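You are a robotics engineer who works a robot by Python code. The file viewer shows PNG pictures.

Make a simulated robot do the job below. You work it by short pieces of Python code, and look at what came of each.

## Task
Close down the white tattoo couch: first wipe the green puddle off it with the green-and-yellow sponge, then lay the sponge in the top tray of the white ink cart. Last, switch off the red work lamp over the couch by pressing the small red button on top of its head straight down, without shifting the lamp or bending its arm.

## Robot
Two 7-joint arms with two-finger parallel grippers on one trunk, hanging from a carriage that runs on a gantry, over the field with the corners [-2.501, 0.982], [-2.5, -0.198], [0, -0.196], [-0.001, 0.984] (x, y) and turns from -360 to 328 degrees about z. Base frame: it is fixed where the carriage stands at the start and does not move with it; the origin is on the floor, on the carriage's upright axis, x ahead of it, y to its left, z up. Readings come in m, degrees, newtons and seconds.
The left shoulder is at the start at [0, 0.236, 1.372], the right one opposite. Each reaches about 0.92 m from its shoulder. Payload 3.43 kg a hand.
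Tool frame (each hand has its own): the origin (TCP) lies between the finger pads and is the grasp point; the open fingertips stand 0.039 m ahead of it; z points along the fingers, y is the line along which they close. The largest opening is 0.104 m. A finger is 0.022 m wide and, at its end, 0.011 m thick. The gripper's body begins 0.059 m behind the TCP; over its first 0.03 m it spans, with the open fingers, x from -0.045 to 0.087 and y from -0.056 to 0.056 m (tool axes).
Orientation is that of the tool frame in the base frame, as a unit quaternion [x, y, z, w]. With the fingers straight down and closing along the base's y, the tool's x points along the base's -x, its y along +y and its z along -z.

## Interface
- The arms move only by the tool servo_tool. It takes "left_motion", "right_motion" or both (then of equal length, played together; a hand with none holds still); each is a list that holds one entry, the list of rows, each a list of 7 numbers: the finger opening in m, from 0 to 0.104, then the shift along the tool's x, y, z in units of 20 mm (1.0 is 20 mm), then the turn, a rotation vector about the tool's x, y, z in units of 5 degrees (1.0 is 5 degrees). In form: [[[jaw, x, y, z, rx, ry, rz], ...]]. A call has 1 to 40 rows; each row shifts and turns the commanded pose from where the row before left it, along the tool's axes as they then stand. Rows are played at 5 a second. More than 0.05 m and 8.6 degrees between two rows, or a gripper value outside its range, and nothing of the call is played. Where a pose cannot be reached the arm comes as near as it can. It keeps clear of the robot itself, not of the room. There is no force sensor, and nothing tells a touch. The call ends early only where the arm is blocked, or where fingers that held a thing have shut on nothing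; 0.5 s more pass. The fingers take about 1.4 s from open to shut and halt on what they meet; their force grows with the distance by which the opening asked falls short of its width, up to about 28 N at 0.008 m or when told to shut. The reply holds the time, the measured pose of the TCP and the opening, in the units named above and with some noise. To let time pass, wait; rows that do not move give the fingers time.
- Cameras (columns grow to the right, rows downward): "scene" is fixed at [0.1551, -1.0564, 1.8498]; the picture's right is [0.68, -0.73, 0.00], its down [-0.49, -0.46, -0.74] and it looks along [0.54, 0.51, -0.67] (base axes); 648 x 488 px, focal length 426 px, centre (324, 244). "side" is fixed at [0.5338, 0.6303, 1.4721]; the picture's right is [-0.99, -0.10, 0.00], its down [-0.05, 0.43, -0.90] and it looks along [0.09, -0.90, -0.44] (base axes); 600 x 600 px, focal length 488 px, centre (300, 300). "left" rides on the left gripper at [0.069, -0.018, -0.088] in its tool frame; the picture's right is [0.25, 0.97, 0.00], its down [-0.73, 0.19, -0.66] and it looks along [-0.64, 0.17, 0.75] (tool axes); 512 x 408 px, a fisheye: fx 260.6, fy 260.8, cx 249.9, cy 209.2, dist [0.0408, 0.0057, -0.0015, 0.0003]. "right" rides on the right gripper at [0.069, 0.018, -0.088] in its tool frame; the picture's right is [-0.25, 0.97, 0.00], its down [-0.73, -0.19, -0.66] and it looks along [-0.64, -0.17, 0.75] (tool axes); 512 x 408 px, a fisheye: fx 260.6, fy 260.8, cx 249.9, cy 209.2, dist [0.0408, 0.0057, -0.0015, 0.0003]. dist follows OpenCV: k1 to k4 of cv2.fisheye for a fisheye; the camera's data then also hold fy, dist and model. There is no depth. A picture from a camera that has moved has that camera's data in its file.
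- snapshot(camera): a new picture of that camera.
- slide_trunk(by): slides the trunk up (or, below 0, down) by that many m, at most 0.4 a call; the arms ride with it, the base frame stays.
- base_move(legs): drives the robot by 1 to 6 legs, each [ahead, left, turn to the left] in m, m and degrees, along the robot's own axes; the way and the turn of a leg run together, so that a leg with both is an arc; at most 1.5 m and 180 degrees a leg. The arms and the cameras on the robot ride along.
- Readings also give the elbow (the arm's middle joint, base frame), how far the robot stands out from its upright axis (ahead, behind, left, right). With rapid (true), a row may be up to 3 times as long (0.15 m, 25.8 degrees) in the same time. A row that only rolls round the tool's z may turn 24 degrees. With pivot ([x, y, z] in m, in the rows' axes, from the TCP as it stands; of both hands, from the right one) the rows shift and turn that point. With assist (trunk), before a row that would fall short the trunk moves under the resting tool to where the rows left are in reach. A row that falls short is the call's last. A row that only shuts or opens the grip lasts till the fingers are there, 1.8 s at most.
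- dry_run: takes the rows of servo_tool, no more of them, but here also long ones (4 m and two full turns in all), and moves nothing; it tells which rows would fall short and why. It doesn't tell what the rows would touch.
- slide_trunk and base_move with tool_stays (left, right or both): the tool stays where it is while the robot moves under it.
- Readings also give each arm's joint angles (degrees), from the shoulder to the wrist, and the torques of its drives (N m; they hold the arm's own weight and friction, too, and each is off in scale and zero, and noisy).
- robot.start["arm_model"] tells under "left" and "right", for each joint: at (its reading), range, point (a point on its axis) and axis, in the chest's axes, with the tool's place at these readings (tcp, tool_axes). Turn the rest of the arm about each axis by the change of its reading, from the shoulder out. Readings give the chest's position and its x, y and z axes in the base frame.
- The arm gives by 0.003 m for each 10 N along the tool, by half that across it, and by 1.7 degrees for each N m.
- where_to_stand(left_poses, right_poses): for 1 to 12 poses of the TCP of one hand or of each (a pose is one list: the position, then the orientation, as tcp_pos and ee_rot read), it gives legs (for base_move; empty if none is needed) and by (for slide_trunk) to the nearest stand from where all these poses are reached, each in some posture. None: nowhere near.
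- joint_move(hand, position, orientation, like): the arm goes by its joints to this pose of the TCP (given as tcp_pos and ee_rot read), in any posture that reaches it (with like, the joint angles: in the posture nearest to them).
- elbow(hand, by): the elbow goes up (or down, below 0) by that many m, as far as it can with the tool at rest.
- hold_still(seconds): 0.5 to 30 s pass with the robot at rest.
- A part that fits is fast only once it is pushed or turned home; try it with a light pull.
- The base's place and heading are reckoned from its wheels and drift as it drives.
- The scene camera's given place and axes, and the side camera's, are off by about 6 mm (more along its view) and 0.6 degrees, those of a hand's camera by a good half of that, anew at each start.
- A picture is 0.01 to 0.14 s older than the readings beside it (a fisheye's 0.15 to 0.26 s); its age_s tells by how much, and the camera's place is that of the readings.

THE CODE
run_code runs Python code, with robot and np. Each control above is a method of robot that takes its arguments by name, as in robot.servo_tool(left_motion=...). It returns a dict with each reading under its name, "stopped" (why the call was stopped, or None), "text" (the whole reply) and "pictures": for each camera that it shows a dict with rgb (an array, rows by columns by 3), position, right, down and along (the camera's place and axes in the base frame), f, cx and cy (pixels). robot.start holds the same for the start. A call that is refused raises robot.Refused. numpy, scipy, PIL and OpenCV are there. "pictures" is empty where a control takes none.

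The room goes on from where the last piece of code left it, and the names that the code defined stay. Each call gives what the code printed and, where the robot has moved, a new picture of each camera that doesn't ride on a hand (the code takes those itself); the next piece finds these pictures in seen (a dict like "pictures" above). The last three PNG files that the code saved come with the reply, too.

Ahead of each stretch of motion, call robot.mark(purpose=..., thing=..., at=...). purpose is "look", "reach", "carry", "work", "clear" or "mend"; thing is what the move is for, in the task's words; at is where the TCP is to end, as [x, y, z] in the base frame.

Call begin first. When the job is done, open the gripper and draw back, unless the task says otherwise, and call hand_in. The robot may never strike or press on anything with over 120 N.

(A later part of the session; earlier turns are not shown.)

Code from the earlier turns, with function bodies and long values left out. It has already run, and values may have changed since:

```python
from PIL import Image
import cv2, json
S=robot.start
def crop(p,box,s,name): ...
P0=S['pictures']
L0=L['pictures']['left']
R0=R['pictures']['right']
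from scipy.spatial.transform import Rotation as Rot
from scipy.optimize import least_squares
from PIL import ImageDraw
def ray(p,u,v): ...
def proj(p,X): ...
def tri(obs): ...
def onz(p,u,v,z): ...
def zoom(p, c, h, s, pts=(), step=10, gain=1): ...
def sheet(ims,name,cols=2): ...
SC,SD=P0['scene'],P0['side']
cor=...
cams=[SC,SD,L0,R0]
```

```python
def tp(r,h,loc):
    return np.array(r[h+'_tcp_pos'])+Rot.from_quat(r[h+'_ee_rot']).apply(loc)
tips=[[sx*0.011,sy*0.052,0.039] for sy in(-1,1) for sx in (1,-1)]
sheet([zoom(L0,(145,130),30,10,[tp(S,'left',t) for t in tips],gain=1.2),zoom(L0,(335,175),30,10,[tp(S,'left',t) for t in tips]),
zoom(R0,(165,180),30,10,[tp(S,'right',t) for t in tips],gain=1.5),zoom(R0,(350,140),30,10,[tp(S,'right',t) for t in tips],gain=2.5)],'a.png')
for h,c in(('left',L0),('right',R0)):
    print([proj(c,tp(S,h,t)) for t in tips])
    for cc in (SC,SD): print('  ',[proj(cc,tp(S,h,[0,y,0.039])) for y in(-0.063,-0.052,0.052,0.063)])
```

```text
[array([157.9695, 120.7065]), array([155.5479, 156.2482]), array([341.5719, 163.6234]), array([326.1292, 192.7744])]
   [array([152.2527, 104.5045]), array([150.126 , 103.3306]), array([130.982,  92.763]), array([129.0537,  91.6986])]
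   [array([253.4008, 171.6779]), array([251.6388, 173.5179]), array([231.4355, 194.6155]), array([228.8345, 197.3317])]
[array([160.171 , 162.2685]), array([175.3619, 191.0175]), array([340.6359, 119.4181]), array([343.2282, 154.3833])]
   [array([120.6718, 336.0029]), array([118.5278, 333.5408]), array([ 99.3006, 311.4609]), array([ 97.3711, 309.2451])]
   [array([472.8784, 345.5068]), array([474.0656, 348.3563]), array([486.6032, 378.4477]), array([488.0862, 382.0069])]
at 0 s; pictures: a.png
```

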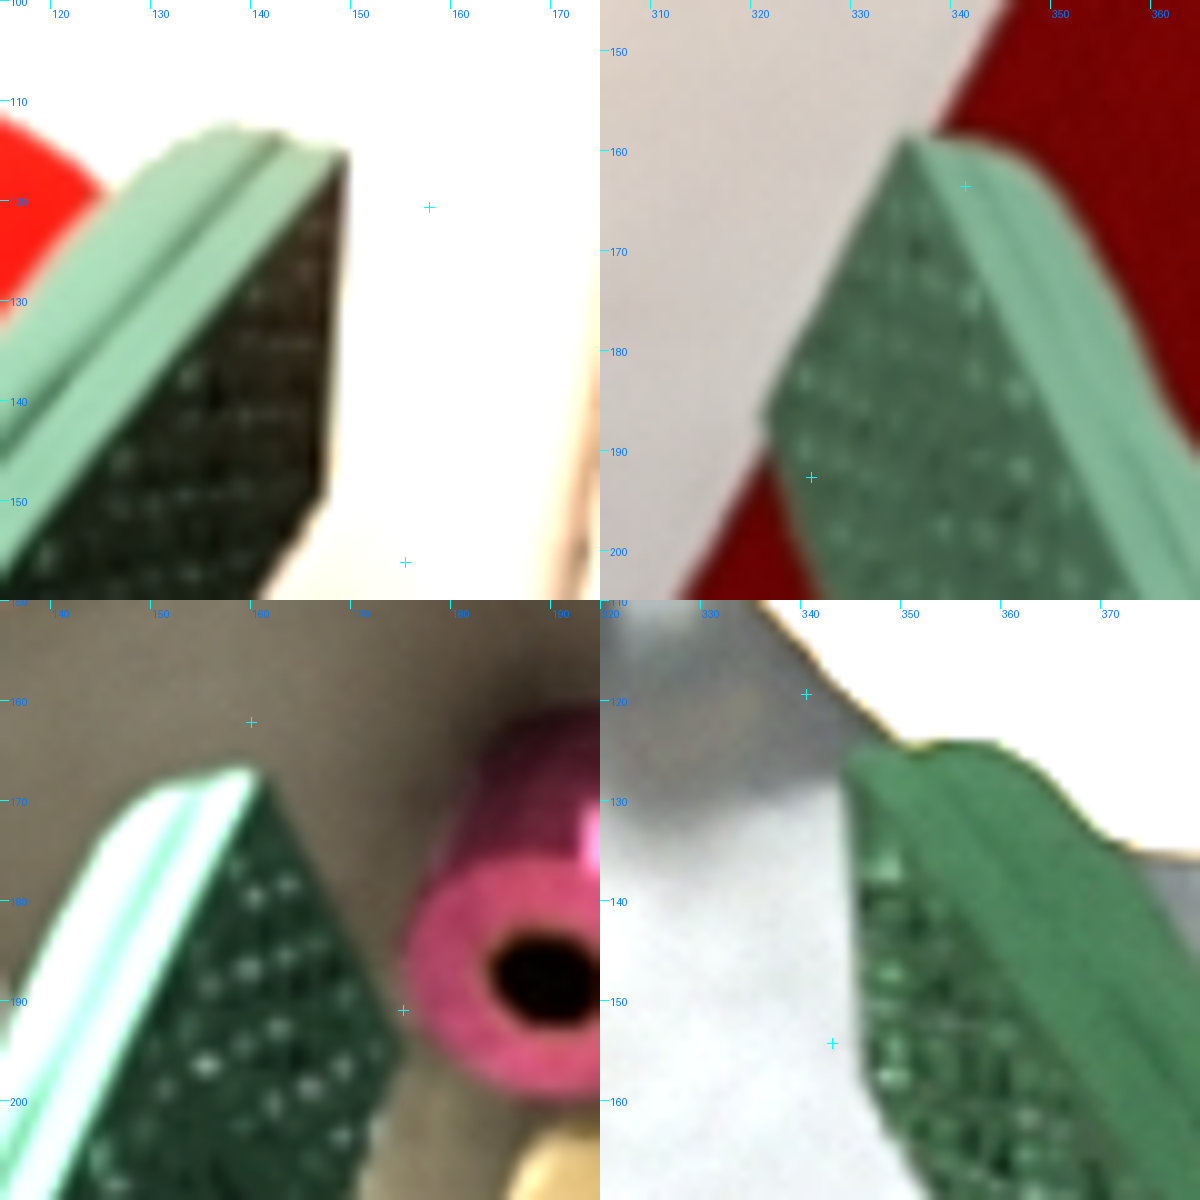

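```python
SC['name']='scene';SD['name']='side';L0['name']='left';R0['name']='right'
names=['scene','side','left','right']
CAL={n:np.zeros(6) for n in names}
def fix(p,cal=None):
    c=(cal or CAL)[p['name']]
    M=np.array([p['right'],p['down'],p['along']]).T
    q=dict(p); q['position']=p['position']+M@c[:3]
    M2=M@Rot.from_rotvec(c[3:]).as_matrix()
    q['right'],q['down'],q['along']=M2.T
    return q
FE={}
for k,v in cor.items(): FE['sp'+k]=list(zip(cams,v))
FE['button']=[(SC,(285.5,174)),(SD,(146.5,277.5))]
FE['pivot']=[(SC,(301.5,201.7)),(SD,(171,288.5)),(L0,(55,156))]
FE['roll']=[(SC,(210,369.6)),(SD,(384.5,406)),(R0,(189.8,188))]
FE['tip_or']=[(SD,(434.2,344.5)),(R0,(59,182))]
FE['tip_red']=[(SD,(447.5,342.3)),(R0,(40.7,165))]
FE['tip_br']=[(SC,(165.5,387.7)),(R0,(120.7,154.5))]
FE['tin']=[(SC,(238,359.8)),(R0,(202,214.3))]
FE['nozzle']=[(SC,(229,407)),(SD,(401.7,342.5)),(R0,(81.5,215.7))]
FE['traycorner']=[(SC,(112.7,411.8)),(SD,(503,413.5)),(R0,(149.5,27))]
KN=[(SD,(228.9,196.8),tp(S,'left',[0,0.062,0.039])),(SD,(252.2,173.5),tp(S,'left',[0,-0.052,0.039])),
(SC,(150.3,104.1),tp(S,'left',[0,-0.062,0.039])),(SC,(129.1,92.7),tp(S,'left',[0,0.052,0.039])),
(SC,(119,337.8),tp(S,'right',[0,-0.062,0.039])),(SD,(490,382.5),tp(S,'right',[0,0.062,0.039])),(SD,(475.5,348.7),tp(S,'right',[0,-0.052,0.039]))]
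for uv,t in zip([(149.8,115),(147.6,150),(335.6,158),(321,186.8)],tips): KN.append((L0,uv,tp(S,'left',t)))
for uv,t in zip([(160.6,166.5),(175.5,195),(344,124.5),(346.2,158.8)],tips): KN.append((R0,uv,tp(S,'right',t)))
def BA(verbose=True):
    global CAL,PT
    keys=list(FE)
    x0=np.concatenate([np.concatenate([CAL[n] for n in names])]+[tri([(fix(p),uv) for p,uv in FE[k]])[0] for k in keys])
    def res(x):
        cal={n:x[6*i:6*i+6] for i,n in enumerate(names)}
        cache={}
        def F(p):
            if id(p) not in cache: cache[id(p)]=fix(p,cal)
            return cache[id(p)]
        r=[]
        for n in names:
            s=1 if n in('scene','side') else 0.6
            r+=list(cal[n]/(s*np.array([.004,.004,.007,.007,.007,.007])))
        for j,k in enumerate(keys):
            X=x[24+3*j:27+3*j]
            for p,uv in FE[k]: r+=list((proj(F(p),X)-uv)/0.7)
        for p,uv,X in KN: r+=list((proj(F(p),X)-uv)/(0.8 if p['name'] in('scene','side') else 2))
        return np.array(r)
    s=least_squares(res,x0,loss='soft_l1',f_scale=1.5,x_scale=0.005)
    CAL={n:s.x[6*i:6*i+6] for i,n in enumerate(names)}
    C=np.linalg.inv(s.jac.T@s.jac); sd=np.sqrt(np.diag(C))
    PT={k:s.x[24+3*j:27+3*j] for j,k in enumerate(keys)}
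    if verbose:
        for n in names: print(n,CAL[n][:3]*1000,np.degrees(CAL[n][3:]))
        for j,k in enumerate(keys): print(k,PT[k],np.round(sd[24+3*j:27+3*j]*1000,1),[list(np.round(proj(fix(p),PT[k])-uv,1).tolist()) for p,uv in FE[k]])
        print([np.round(proj(fix(p),X)-uv,1).tolist() for p,uv,X in KN])
BA()
```

```text
scene [ 0.3075 -0.4431 14.0362] [ 0.0719 -0.1088  0.1777]
side [ 1.8077 -0.3116 -0.0758] [-0.0372 -0.2373 -0.0372]
left [3.9496 2.3729 2.2349] [-0.172  -0.0565 -0.0011]
right [-0.8573 -2.6369  0.909 ] [-0.0404 -0.0862 -0.1572]
sp++ [ 0.8026 -0.2083  0.6549] [2.2 2.1 2.9] [[-0.0, 0.1], [0.0, 0.2], [-0.5, 0.0], [0.3, 0.0]]
sp-+ [ 0.7405 -0.2082  0.6552] [2.1 2.  2.8] [[-0.6, 0.2], [-0.2, -0.1], [0.0, 0.3], [-0.2, -0.1]]
sp-- [ 0.7408 -0.3007  0.6556] [2.1 2.1 2.9] [[-0.3, 0.1], [0.2, 0.1], [-0.2, 0.5], [-0.1, 0.0]]
sp+- [ 0.8043 -0.3016  0.6554] [2.3 2.2 3. ] [[0.2, 0.0], [0.3, 0.1], [0.1, 0.1], [0.1, 0.2]]
button [ 0.9127 -0.1821  1.1091] [2.1 2.6 1.9] [[-0.2, 0.4], [-0.2, -0.2]]
pivot [ 0.9017 -0.2628  1.0506] [2.3 2.2 2. ] [[0.2, -0.3], [-0.6, -0.3], [0.1, -1.6]]
roll [ 0.4328 -0.3346  0.7286] [1.5 1.8 2.3] [[-0.1, 0.2], [-0.1, -0.1], [0.1, -0.0]]
tip_or [ 0.3063 -0.4807  0.822 ] [1.5 4.6 3.6] [[-0.1, -0.2], [0.1, -0.1]]
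tip_red [ 0.2709 -0.4918  0.8231] [1.4 5.4 4.1] [[0.1, 0.1], [-0.0, 0.1]]
tip_br [ 0.2998 -0.3549  0.8244] [1.3 1.8 2.3] [[0.0, -0.0], [-0.0, -0.0]]
tin [ 0.5196 -0.3504  0.6993] [2.3 2.  3.2] [[0.0, -0.1], [-0.1, -0.1]]
nozzle [ 0.3844 -0.5078  0.805 ] [1.5 2.3 2.1] [[0.2, -0.3], [0.2, 0.4], [-0.2, 0.1]]
traycorner [ 0.1768 -0.2776  0.7718] [1.3 1.5 2.6] [[0.3, -0.4], [0.7, 0.5], [-0.3, 0.2]]
[[0.5, 0.3], [0.0, -0.0], [0.1, -0.0], [0.1, -0.2], [-0.1, 0.5], [-0.8, -0.7], [-0.1, -0.3], [0.2, -0.2], [0.5, 0.9], [0.9, -0.2], [0.2, 1.0], [0.8, -0.5], [1.2, -0.3], [-0.3, -0.8], [-0.3, -0.1]]
at 0 s; pictures: none, as the robot has not moved
```

```python
def projN(p,X):
    d=X-p['position']; x,y,z=d@p['right'],d@p['down'],d@p['along']
    if p.get('model')=='fisheye':
        r=np.hypot(x,y); t=np.arctan2(r,z); k=p['dist']
        td=t*(1+k[0]*t**2+k[1]*t**4+k[2]*t**6+k[3]*t**8)
        return p['cx']+p['f']*td*x/r,p['cy']+p['fy']*td*y/r
    return p['cx']+p['f']*x/z,p['cy']+p['f']*y/z
def ortho(p,xr,yr,z,res=0.001):
    xs=np.arange(xr[0],xr[1]-1e-9,res)+res/2; ys=np.arange(yr[1],yr[0]+1e-9,-res)-res/2
    X,Y=np.meshgrid(xs,ys); u,v=projN(fix(p),np.stack([X,Y,np.full_like(X,z)],-1))
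    return cv2.remap(p['rgb'],(u-.5).astype(np.float32),(v-.5).astype(np.float32),cv2.INTER_CUBIC),X,Y
def orthoim(p,xr,yr,z,res=0.001,gain=1,step=0.05):
    a,X,Y=ortho(p,xr,yr,z,res); im=Image.fromarray(np.clip(a*float(gain),0,255).astype(np.uint8)); d=ImageDraw.Draw(im)
    for x in np.arange(np.ceil(xr[0]/step)*step,xr[1],step):
        u=(x-xr[0])/res; d.text((u+2,0),'%.2f'%x,fill=(0,100,255))
        for y in np.arange(np.ceil(yr[0]/step)*step,yr[1],step):
            v=(yr[1]-y)/res; d.line([(u-3,v),(u+3,v)],fill=(0,160,255));d.line([(u,v-3),(u,v+3)],fill=(0,160,255)); d.text((0,v),'%.2f'%y,fill=(0,100,255))
    return im
def pud(p,z):
    a,X,Y=ortho(p,(0.72,0.90),(-0.045,0.14),z); a=a.astype(float)
    s=(a[...,1]-a[...,2])/a[...,1]+ (a[...,1]-a[...,0])/a[...,1]
    s8=cv2.normalize(cv2.GaussianBlur(s,(0,0),1),None,0,255,cv2.NORM_MINMAX).astype(np.uint8)
    _,m=cv2.threshold(s8,0,255,cv2.THRESH_OTSU)
    cs,_=cv2.findContours(m,cv2.RETR_EXTERNAL,cv2.CHAIN_APPROX_NONE); c=max(cs,key=cv2.contourArea)
    m=np.zeros_like(m); cv2.drawContours(m,[c],-1,1,-1); m=m>0
    return np.array([X[m].mean(),Y[m].mean(),X[m].min(),X[m].max(),Y[m].min(),Y[m].max(),m.sum()])
for z in (0.615,0.62,0.625,0.63):
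    print(z); 
    for p in (SC,SD,L0): print('  ',pud(p,z))
sheet([orthoim(p,(0.6,1.0),(-0.36,0.2),0.624) for p in (SC,SD,L0)],'a.png',3)
sheet([orthoim(p,(0.1,0.7),(-0.7,-0.2),z,gain=1.5) for z in(0.772,0.677) for p in (SC,SD,R0)],'b.png',3)
```

```text
0.615
   [   0.8389    0.0524    0.7905    0.8835   -0.0085    0.1075 7943.    ]
code7:22: RuntimeWarning: invalid value encountered in divide
  s=(a[...,1]-a[...,2])/a[...,1]+ (a[...,1]-a[...,0])/a[...,1]
code7:23: RuntimeWarning: invalid value encountered in cast
  s8=cv2.normalize(cv2.GaussianBlur(s,(0,0),1),None,0,255,cv2.NORM_MINMAX).astype(np.uint8)
   [   0.8392    0.0464    0.7855    0.8815   -0.0225    0.0955 6546.    ]
   [   0.8364    0.0423    0.7875    0.8825   -0.0185    0.0985 8027.    ]
0.62
   [   0.8361    0.0479    0.7885    0.8805   -0.0125    0.1035 7877.    ]
   [    0.8125     0.0332     0.7205     0.8995    -0.0445     0.1185 27353.    ]
   [   0.835     0.0426    0.7865    0.8805   -0.0175    0.0985 7956.    ]
0.625
   [   0.8334    0.0434    0.7855    0.8775   -0.0165    0.0985 7852.    ]
   [    0.8126     0.0364     0.7205     0.8995    -0.0445     0.1215 27332.    ]
   [   0.8336    0.0429    0.7855    0.8795   -0.0165    0.0985 7858.    ]
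0.63
   [   0.8306    0.0389    0.7825    0.8745   -0.0215    0.0935 7803.    ]
   [    0.8126     0.04       0.7205     0.8995    -0.0395     0.1245 27215.    ]
   [   0.8321    0.0433    0.7845    0.8775   -0.0165    0.0985 7746.    ]
at 0 s; pictures: a.png, b.png
```

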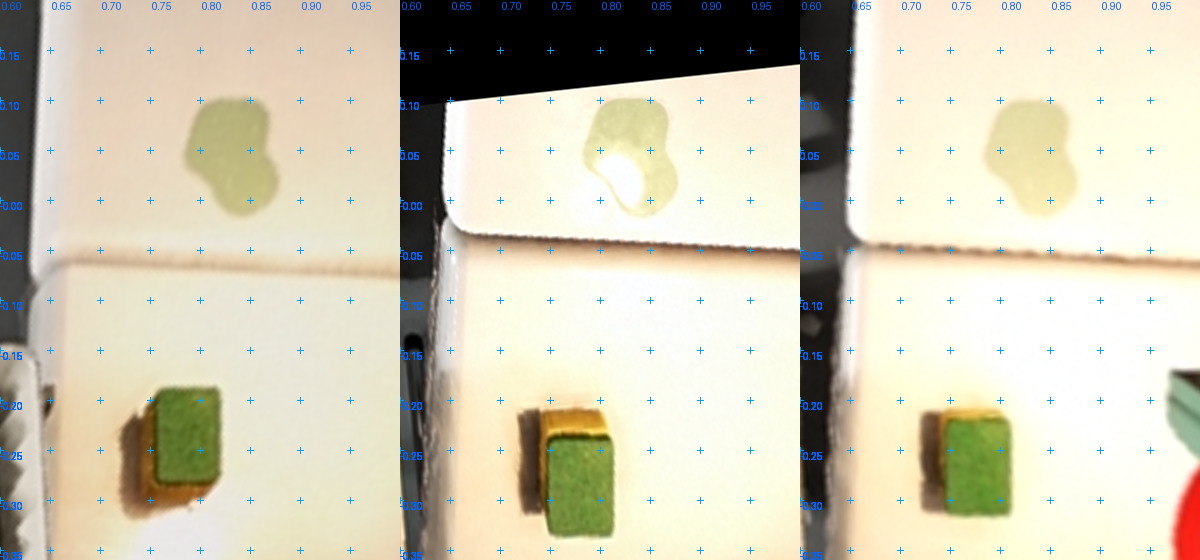

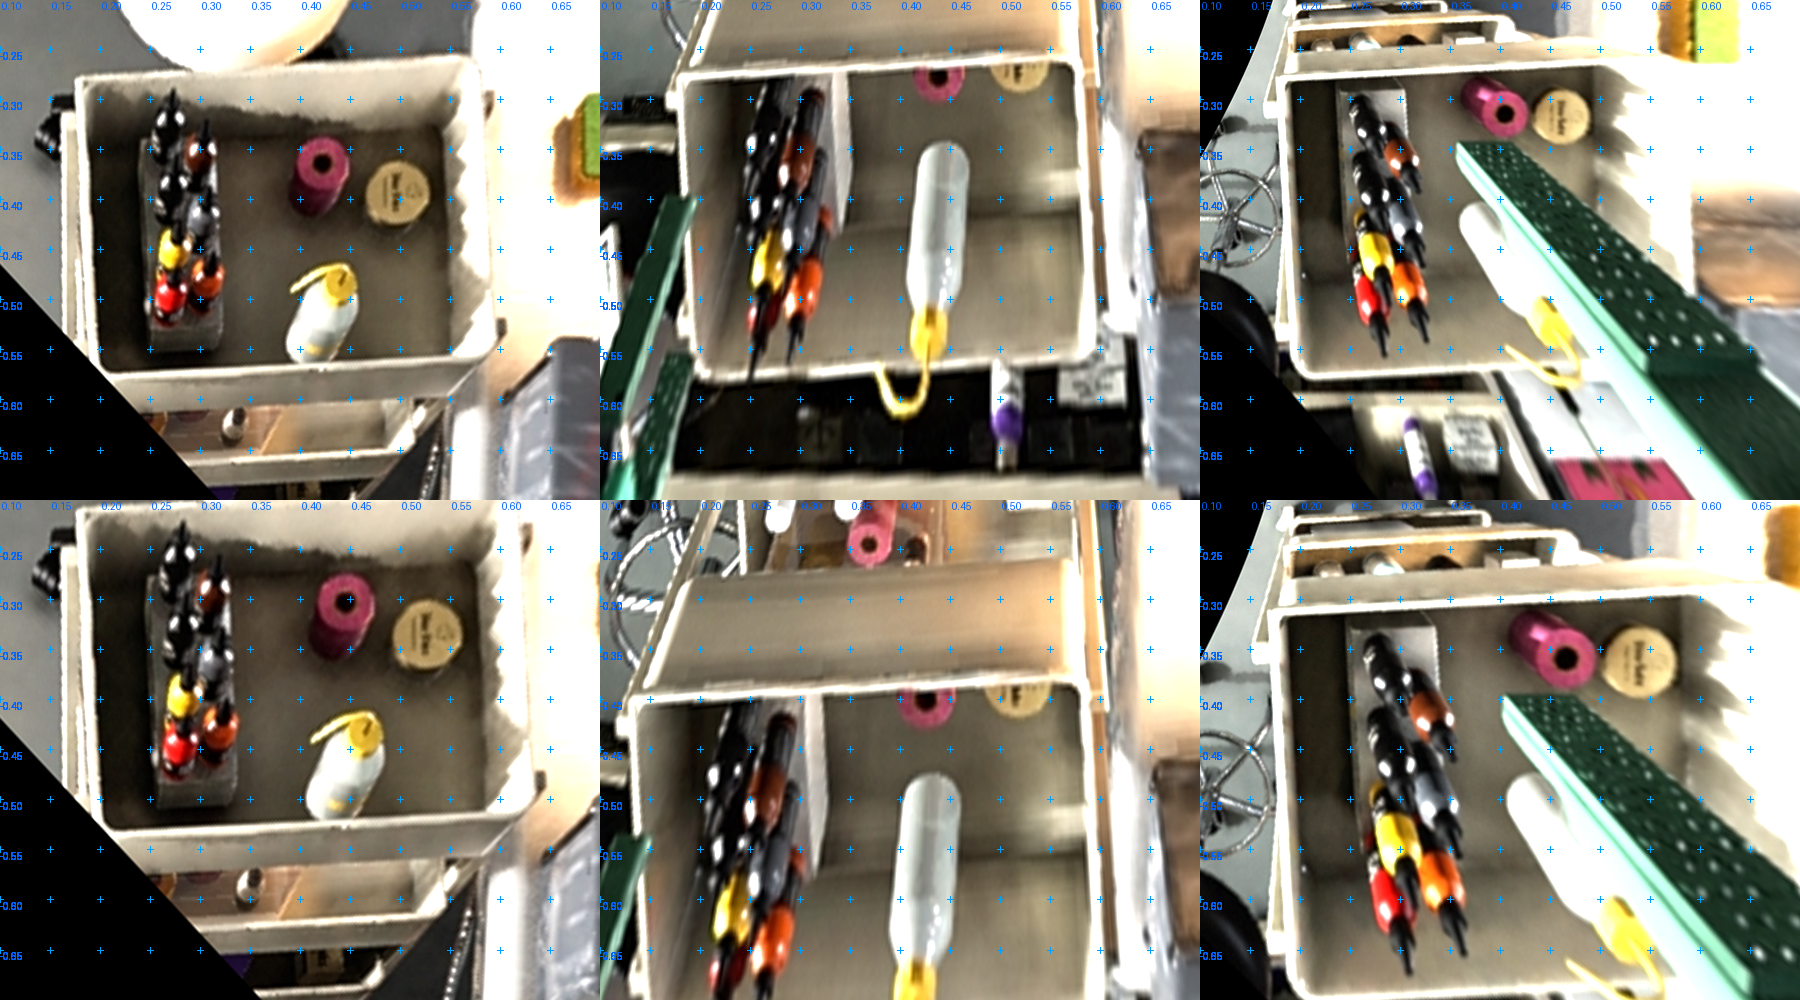

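```python
sheet([zoom(SC,(300,205),50,6),zoom(SD,(160,325),60,5),zoom(SD,(515,275),75,4,[tp(S,'right',[0,0,-z]) for z in (0,0.059,0.089,0.144,0.214)],gain=1.4),zoom(SC,(75,280),60,5,[tp(S,'right',[0,0,-z]) for z in (0,0.059,0.089,0.144,0.214)],gain=1.4)],'a.png')
sheet([zoom(SD,(260,100),100,5,[tp(S,'left',[0,0,-z]) for z in (0,0.059,0.089,0.144,0.214)],gain=1.6,step=20)],'b.png',1)
def Rdown(yaw): # yaw about base z from the start orientation
    return Rot.from_euler('z',yaw,degrees=True)*Rot.from_quat([0,1,0,0])
q=Rdown(-90).as_quat().tolist()
poses=[[0.772,-0.255,0.675]+q,[0.78,0.01,0.672]+q,[0.89,0.01,0.672]+q,[0.88,0.08,0.672]+q,[0.52,-0.47,0.725]+q,[0.52,-0.47,0.9]+q]
for ps in (poses,poses+[[0.913,-0.182,1.15]+q],[[0.913,-0.182,1.15]+q,[0.913,-0.182,1.19]+q]):
    for h in ('left','right'):
        try: print(h,robot.where_to_stand(**{h+'_poses':ps})['text'])
        except Exception as e: print(h,e)
```

```text
left legs: None
by: None
right legs: None
by: None
left legs: None
by: None
right legs: None
by: None
left legs: None
by: None
right legs: None
by: None
at 0 s; pictures: scene, side, a.png, b.png
```

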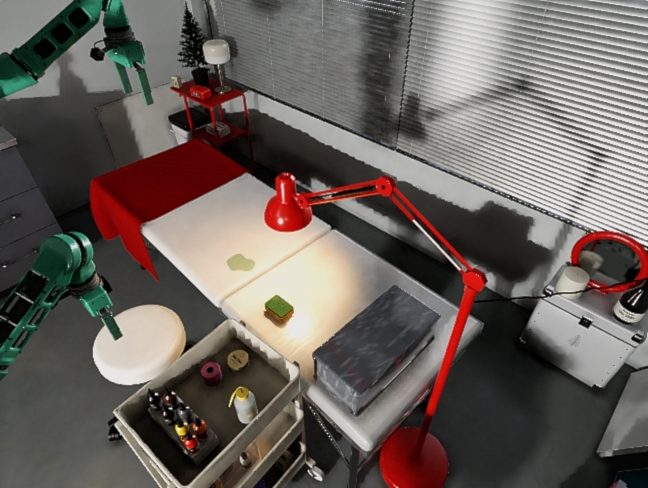

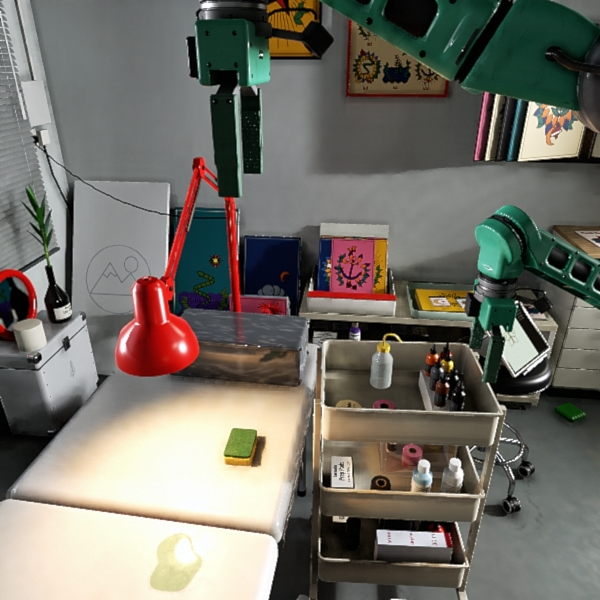

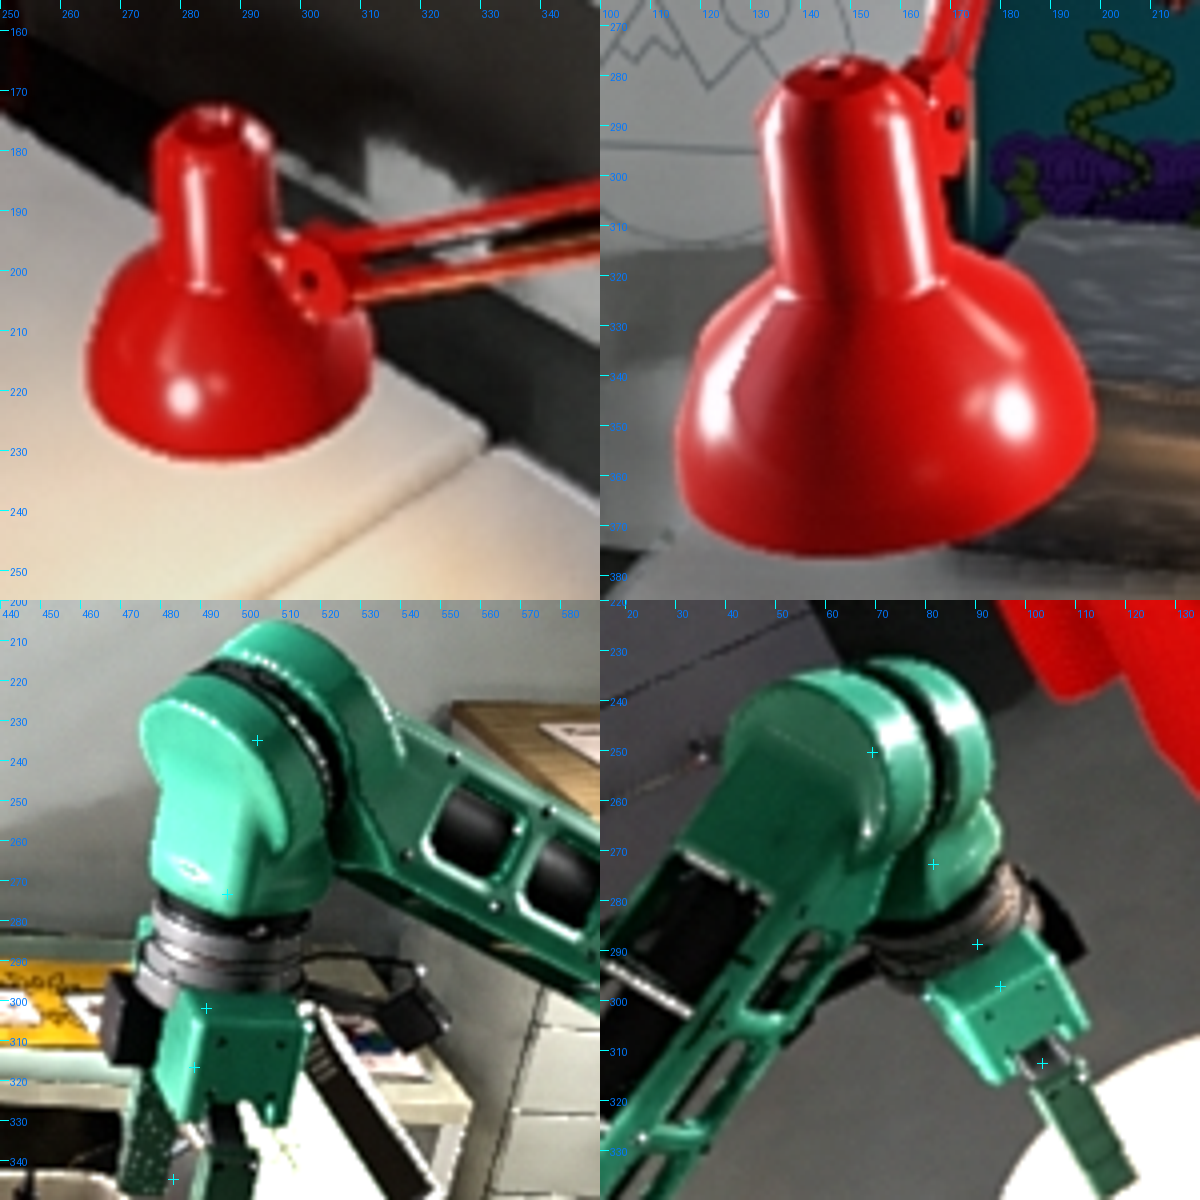

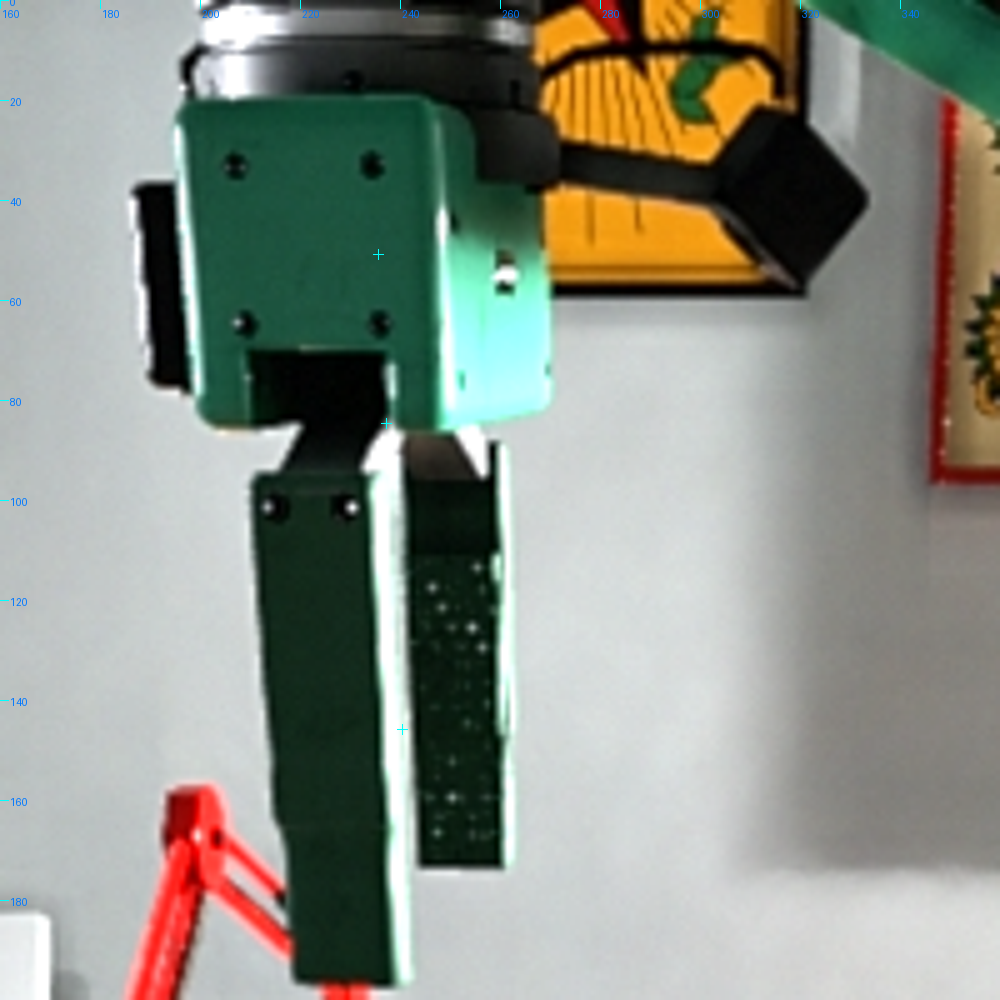

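```python
AM=S['arm_model']
def fk(h,qd,pts=False):
    m=AM[h]; R=np.eye(3);t=np.zeros(3);P=[]
    for i in range(7):
        a=np.array(m['axis'][i]);a/=np.linalg.norm(a);p=np.array(m['point'][i])
        P.append(R@p+t)
        Ri=cv2.Rodrigues(a*np.radians(qd[i]-m['at'][i]))[0]
        t=t+R@(p-Ri@p);R=R@Ri
    X=R@np.array(m['tcp'])+t; M=R@np.array(m['tool_axes']).T
    return (X,M,np.array(P)) if pts else (X,M)
def ik(h,stand,X,Rt,q0,w=0.0002):
    Rb=Rot.from_euler('z',stand[3],degrees=True).as_matrix()
    Xl=Rb.T@(np.array(X)-stand[:3]);Ml=Rb.T@Rt.as_matrix()
    lo,hi=np.array(AM[h]['range']).T
    q0=np.clip(q0,lo+.01,hi-.01)
    def f(q):
        x,M=fk(h,q); return np.concatenate([(x-Xl)*10,cv2.Rodrigues(M.T@Ml)[0].ravel()*3,w*(q-q0)])
    s=least_squares(f,q0,bounds=(lo,hi))
    return s.x,np.linalg.norm(s.fun[:3])*100,np.degrees(np.linalg.norm(s.fun[3:6])/3)
best=max((np.linalg.norm(fk('left',[0,90,a,b,0,0,0],True)[2][5]-[0,.2359,0]),a,b) for a in range(-10,10) for b in range(2,20))
print(best, np.linalg.norm(fk('left',S['left_joint angles'],True)[2][5]-[0,.2359,0]))
# hood rim
def circ(c,r): return [np.array(c)+r*np.array([np.cos(a),np.sin(a),0]) for a in np.linspace(0,2*np.pi,24,endpoint=False)]
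for uv in [(SC,(288.3,231.7)),(SD,(150,376))]: 
    print([ (z,np.round(np.linalg.norm(onz(fix(uv[0]),*uv[1],z)[:2]-PT['button'][:2]),3)) for z in (0.93,0.94,0.95,0.96)])
cc=circ([0.9127,-0.182,0.945],0.08)
sheet([zoom(fix(SC),(300,205),50,6,cc),zoom(fix(SD),(160,325),60,5,cc),zoom(fix(L0),(100,140),60,5,cc+[PT['button']])],'a.png',3)
for x in (0.7,0.77,0.83,0.86,0.88,0.9,0.913):
  for h in ('left','right'):
    print(x,h,robot.where_to_stand(**{h+'_poses':[[x,-0.182,1.15]+q]})['text'].replace('\n',' '),'|',robot.where_to_stand(**{h+'_poses':[[x,0.04,0.675]+q]})['text'].replace('\n',' '))
```

```text
(np.float64(0.7060270831041583), -10, 17) 0.7041665589422369
[(0.93, np.float64(0.067)), (0.94, np.float64(0.078)), (0.95, np.float64(0.09)), (0.96, np.float64(0.102))]
[(0.93, np.float64(0.065)), (0.94, np.float64(0.08)), (0.95, np.float64(0.095)), (0.96, np.float64(0.11))]
0.7 left legs: [[0.0, -0.075, 0.0], [0.0, 0.0, -60.0]] by: 0.0 | legs: [[0.0, 0.0, -60.0]] by: -0.3
0.7 right legs: [[0.0, 0.0, 30.0]] by: 0.0 | legs: [[0.0, 0.0, 60.0]] by: -0.3
0.77 left legs: [[0.0, 0.0, -90.0]] by: 0.0 | legs: [[0.0, 0.0, -90.0]] by: -0.3
0.77 right legs: [[0.0, 0.0, 60.0]] by: 0.0 | legs: [[0.0, 0.0, 90.0]] by: -0.3
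0.83 left legs: [[0.0, -0.075, 0.0], [0.0, 0.0, -90.0]] by: 0.0 | legs: [[0.0, 0.0, -90.0]] by: -0.3
0.83 right legs: [[0.0, 0.0, 60.0]] by: 0.0 | legs: [[0.0, 0.0, 90.0]] by: -0.3
0.86 left legs: [[0.0, -0.075, 0.0], [0.0, 0.0, -90.0]] by: 0.0 | legs: [[0.0, 0.0, -90.0]] by: -0.3
0.86 right legs: [[0.0, 0.0, 60.0]] by: 0.0 | legs: [[0.0, 0.0, 90.0]] by: -0.3
0.88 left legs: [[0.0, -0.075, 0.0], [0.0, 0.0, -90.0]] by: 0.0 | legs: [[0.0, 0.0, -90.0]] by: -0.3
0.88 right legs: [[0.0, -0.075, 0.0], [0.0, 0.0, 90.0]] by: 0.0 | legs: [[0.0, 0.0, 90.0]] by: -0.3
0.9 left legs: [[0.0, -0.15, 0.0], [0.0, 0.0, -90.0]] by: 0.0 | legs: None by: None
0.9 right legs: [[0.0, -0.15, 0.0], [0.0, 0.0, 90.0]] by: 0.0 | legs: None by: None
0.913 left legs: None by: None | legs: None by: None
0.913 right legs: None by: None | legs: None by: None
at 0 s; pictures: scene, side, a.png
```

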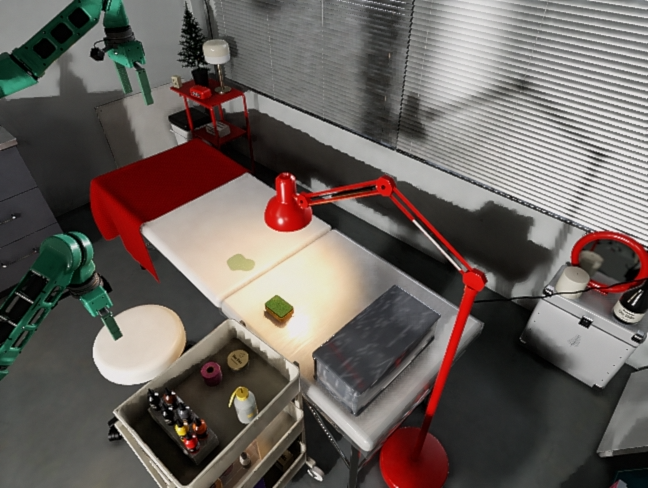

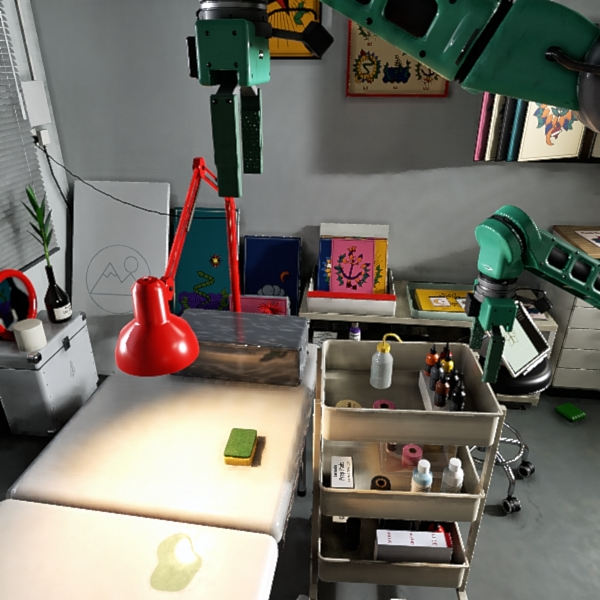

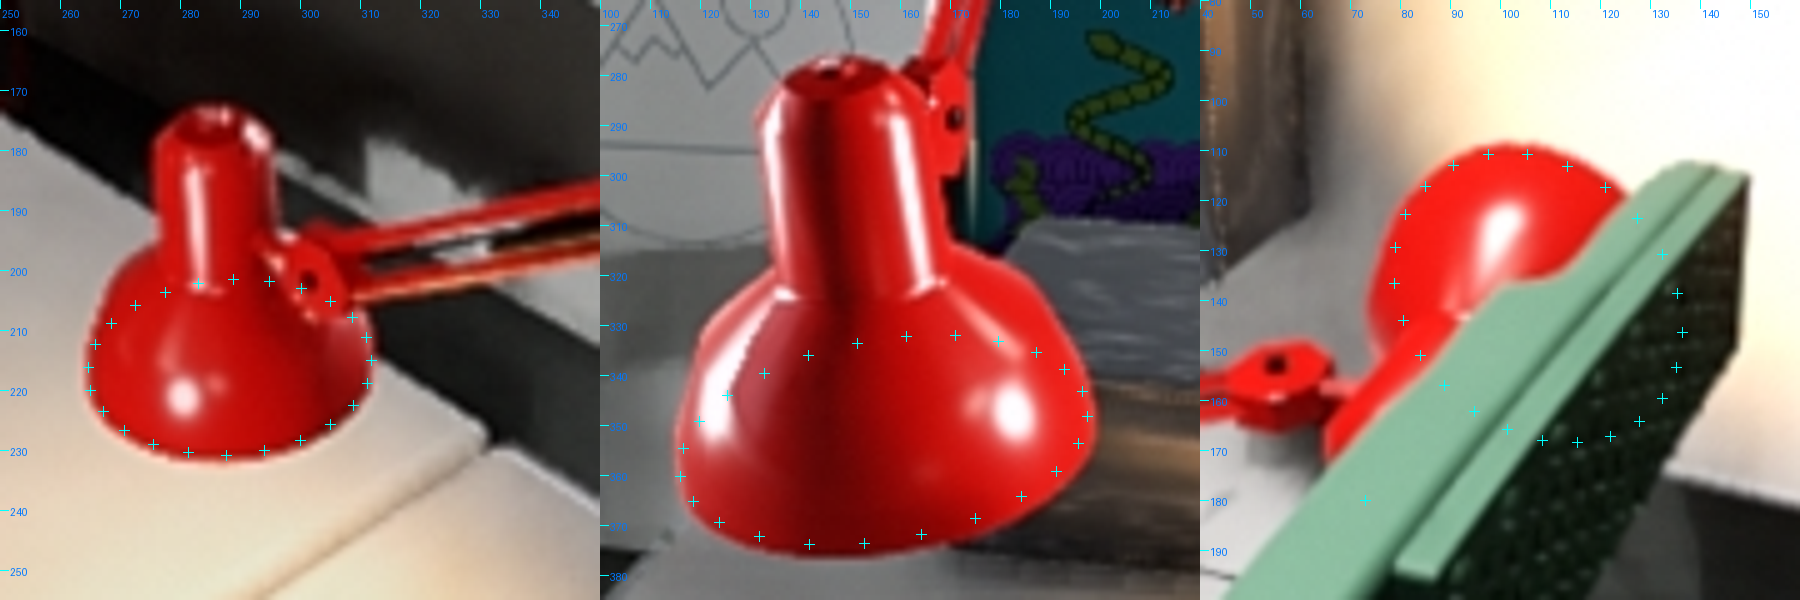

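```python
from scipy.interpolate import PchipInterpolator, CubicSpline
CMD={'p':np.array([0.651,0.1068,1.3938]),'R':Rdown(0),'jaw':0.104}
def rows_from(poses,cmd=None):
    c=cmd or CMD; p,Rr=c['p'].copy(),c['R']; rows=[]
    for P_,R_,j in poses:
        d=Rr.inv().apply(np.array(P_)-p)/0.02; r=np.degrees((Rr.inv()*R_).as_rotvec())/5
        rows.append([float(j),*map(float,d),*map(float,r)]); p,Rr=np.array(P_),R_
    return rows
def ease(n): 
    t=np.arange(1,n+1)/n; return t*t*(3-2*t)
def path(way,n,R1=None,jaw=None,prof=None):
    W=np.array([CMD['p']]+list(way),float)
    s=np.r_[0,np.cumsum(np.linalg.norm(np.diff(W,axis=0),axis=1))]; f=PchipInterpolator(s/s[-1],W)
    R1=R1 if R1 is not None else CMD['R']; rv=(R1*CMD['R'].inv()).as_rotvec(); j1=CMD['jaw'] if jaw is None else jaw
    return [(f(t),Rot.from_rotvec(rv*t)*CMD['R'],j1) for t in (ease(n) if prof is None else prof)]
def show(r):
    print('stopped:',r['stopped'])
    for k in ('clock','left_tcp_pos','left_ee_rot','left_gripper_width','left_joint angles','left_joint torques','left_elbow','right_tcp_pos','robot x, y, heading','chest position'): print(' ',k,r.get(k))
def dry(poses): print(robot.dry_run(left_motion=[rows_from(poses)])['text'])
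def play(poses):
    global last
    last=robot.servo_tool(left_motion=[rows_from(poses)])
    CMD.update(p=np.array(poses[-1][0]),R=poses[-1][1],jaw=poses[-1][2]); show(last); print('  cmd',CMD['p'], 'rot err',np.degrees((Rot.from_quat(last['left_ee_rot'])*CMD['R'].inv()).as_rotvec()))
    return last
def snap(c):
    p=robot.snapshot(camera=c)['pictures'][c]; p['name']=c; return p
ps=path([[0.635,0.01,1.025]],18,Rdown(-90),0.09)
dry(ps)
q0=np.array(S['left_joint angles'])
for st,X in [([0,0,1.371,0],[0.635,0.01,1.025]),([0,0.01,1.371,-45],[0.635,0.01,1.025]),([0,0.02,1.371,-85],[0.635,0.01,1.025]),([0,0.02,1.071,-85],[0.72,-0.24,0.73]),([0,0.02,1.071,-85],[0.772,-0.255,0.685]),([0,0.02,1.071,-85],[0.78,0.02,0.685]),([0,0.02,1.071,-85],[0.885,0.04,0.685]),([0,-0.18,1.371,-85],[0.52,-0.47,0.95]),([0,-0.18,1.371,-85],[0.52,-0.47,0.735]),([0,-0.18,1.371,-85],[0.72,-0.25,1.2]),([0,-0.18,1.371,-85],[0.913,-0.182,1.16])]:
    q0,e,er=ik('left',np.array(st),X,Rdown(-90),q0); print(X,np.round(q0),round(e,1),round(er,1),'elbow z',fk('left',q0,True)[2][3][2]+st[2])
```

```text
every row is in reach
[0.635, 0.01, 1.025] [-20.  63. -10.  44. 139. 120.  69.] 0.0 0.0 elbow z 1.2298860641471099
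[0.635, 0.01, 1.025] [ 25.   5.  33.  78. 111. 158.  41.] 0.0 0.0 elbow z 1.1056173703354988
[0.635, 0.01, 1.025] [ 81. -22.  51.  89. 107. 163.  21.] 0.0 0.0 elbow z 1.0971228167873996
[0.72, -0.24, 0.73] [ 55.  16.  35.  59. 123. 144.  63.] 0.0 0.0 elbow z 0.8445865840988932
[0.772, -0.255, 0.685] [ 56.  31.  22.  48. 136. 126.  75.] 0.0 0.0 elbow z 0.8658219063929036
[0.78, 0.02, 0.685] [ 83.  11.  34.  61. 129. 136.  41.] 0.0 0.0 elbow z 0.8267592704158349
[0.885, 0.04, 0.685] [ 85.  45.  14.  36. 141. 117.  51.] 0.0 0.0 elbow z 0.9041325457983614
[0.52, -0.47, 0.95] [ 38. -10.  28.  93. 124. 143.  81.] 0.0 0.0 elbow z 1.0687252622219057
[0.52, -0.47, 0.735] [ 38.  -2.  11.  70. 151.  95. 109.] 0.0 0.0 elbow z 1.0557937484894657
[0.72, -0.25, 1.2] [ 74.  -3.  95.  27. 106. 164.  26.] 13.5 1.4 elbow z 1.2534913152257166
[0.913, -0.182, 1.16] [ 83.  60.  27.  17. 132. 131.  44.] 0.0 0.0 elbow z 1.3192458212583429
at 0 s; pictures: scene, side
```

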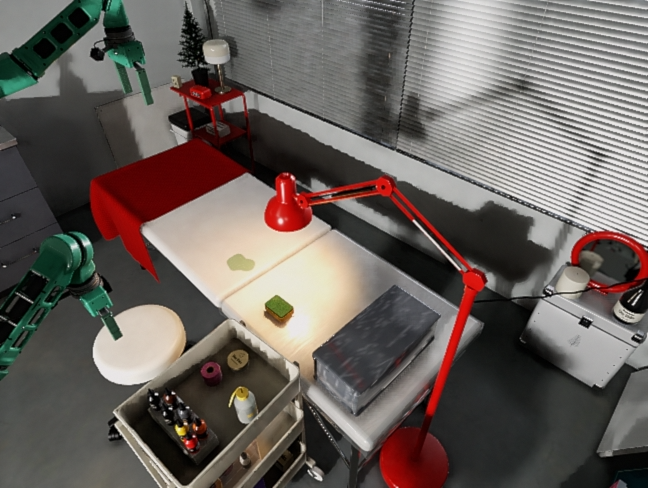

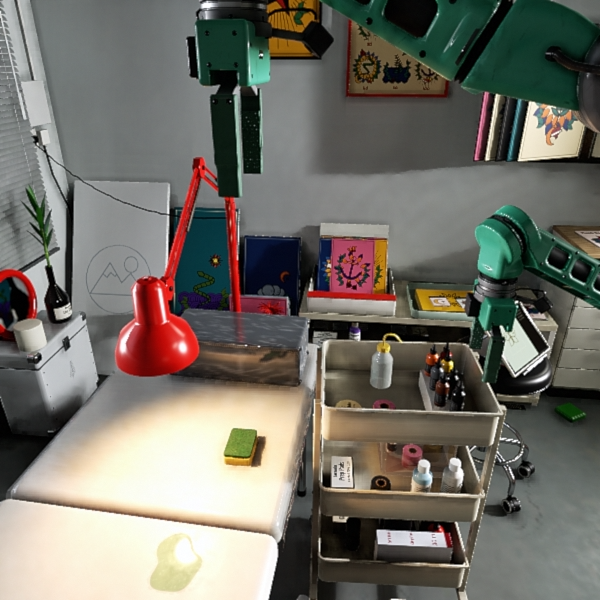

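```python
ps=path([[0.645,0.03,1.012]],18,Rdown(-90),0.092)
t=robot.dry_run(left_motion=[rows_from(ps)])['text']; print(t)
if t.startswith('every row'):
    robot.mark(purpose='reach',thing='green-and-yellow sponge',at=[0.772,-0.255,0.68])
    r1=play(ps)
    L1,SC1,SD1=snap('left'),snap('scene'),snap('side')
    print(L1['position'])
    w=r1['left_gripper_width']/2
    T=[tp(r1,'left',[sx*0.011,sy*w,0.039]) for sy in(-1,1) for sx in (1,-1)]
    zoom(fix(L1),(256,204),256,2,T+[PT[k] for k in PT],step=50).save('a.png')
    sheet([zoom(fix(c),proj(fix(c),r1['left_tcp_pos']),h,s,T) for c,h,s in((SC1,40,9),(SD1,60,6))],'b.png')
```

```text
every row is in reach
stopped: None
  clock 4.1
  left_tcp_pos [0.6449, 0.0288, 1.0126]
  left_ee_rot [0.706, 0.708, 0.0, -0.001]
  left_gripper_width 0.092
  left_joint angles [-17.8, 57.6, 10.3, 23.2, 143.8, 111.2, 71.8]
  left_joint torques [-0.47, 24.34, 15.9, 11.77, 0.26, 0.16, -0.05]
  left_elbow [0.2875, 0.1443, 1.2559]
  right_tcp_pos [0.275, -0.1837, 1.0002]
  robot x, y, heading [0.0002, 0.001, -0.0]
  chest position [0.0008, 0.0006, 1.3701]
  cmd [0.645 0.03  1.012] rot err [0.081  0.081  0.1621]
[0.6281 0.0971 1.0998]
at 4 s; pictures: scene, side, a.png, b.png
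```

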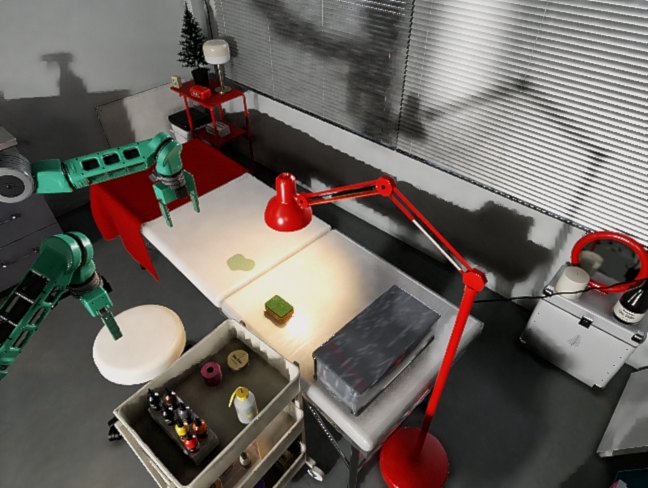

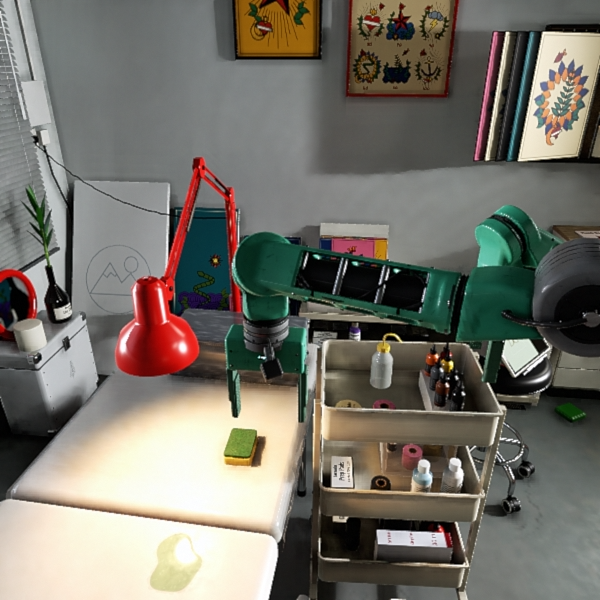

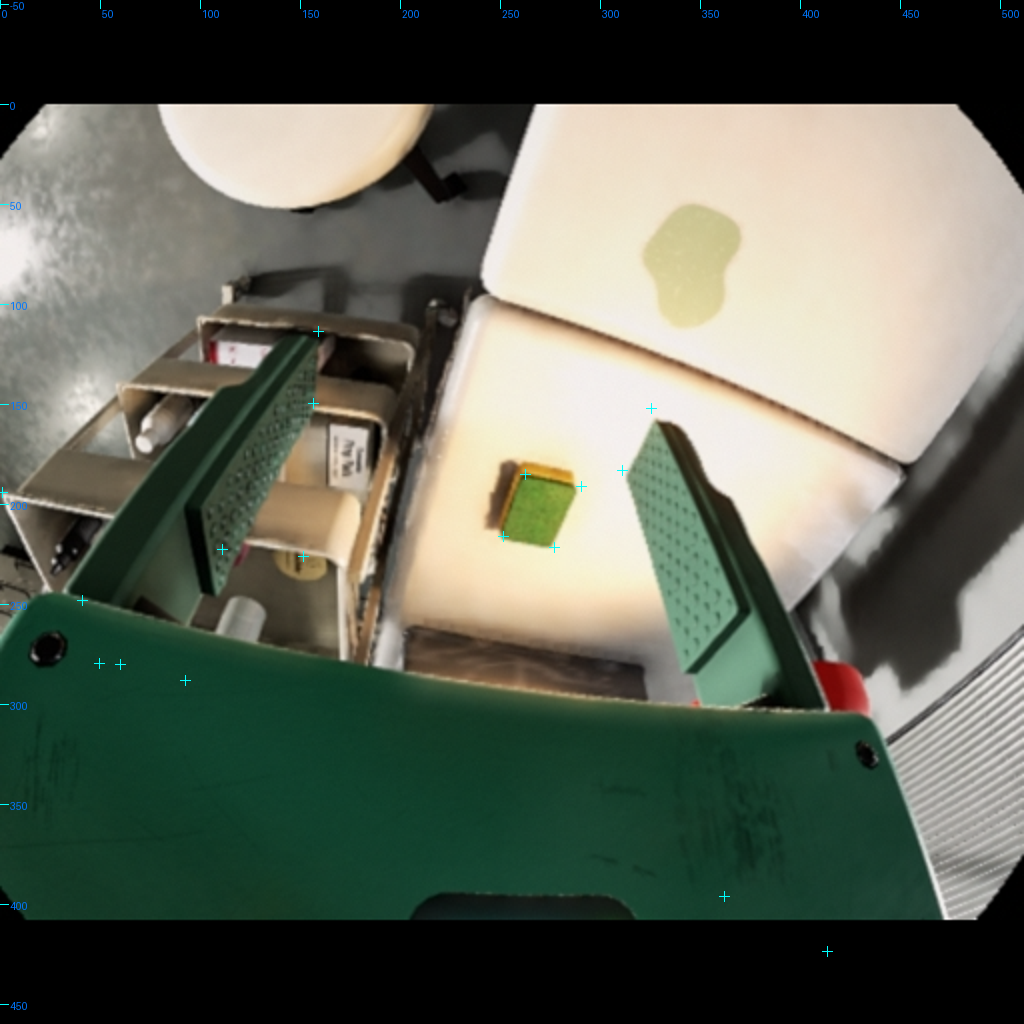

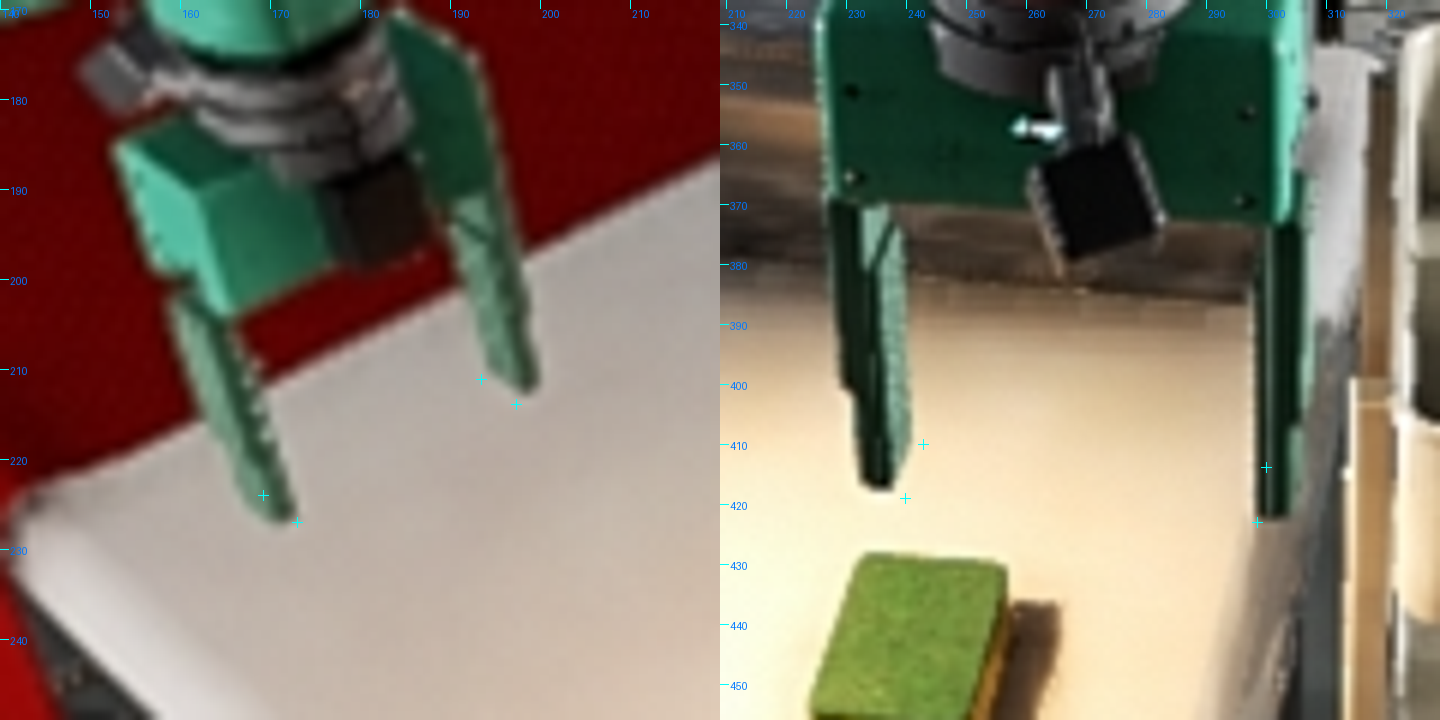

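```python
for i in range(3): p=snap('left'); print(p['position'],p['along'])
sheet([zoom(L1,(270,200),30,10),zoom(L1,(155,135),30,10,gain=1.6),zoom(L1,(325,175),30,10),zoom(SD1,(268,410),40,8)],'a.png')
print(pud(L1,0.625),pud(L1,0.63))
```

```text
[0.6281 0.0971 1.0998] [ 0.167  -0.6337 -0.7553]
[0.6281 0.0971 1.0998] [ 0.167  -0.6337 -0.7553]
[0.6281 0.0971 1.0998] [ 0.167  -0.6337 -0.7553]
[   0.8291    0.041     0.7805    0.8735   -0.0195    0.0965 7915.    ] [   0.827     0.0416    0.7795    0.8715   -0.0185    0.0965 7735.    ]
at 4 s; pictures: a.png
```

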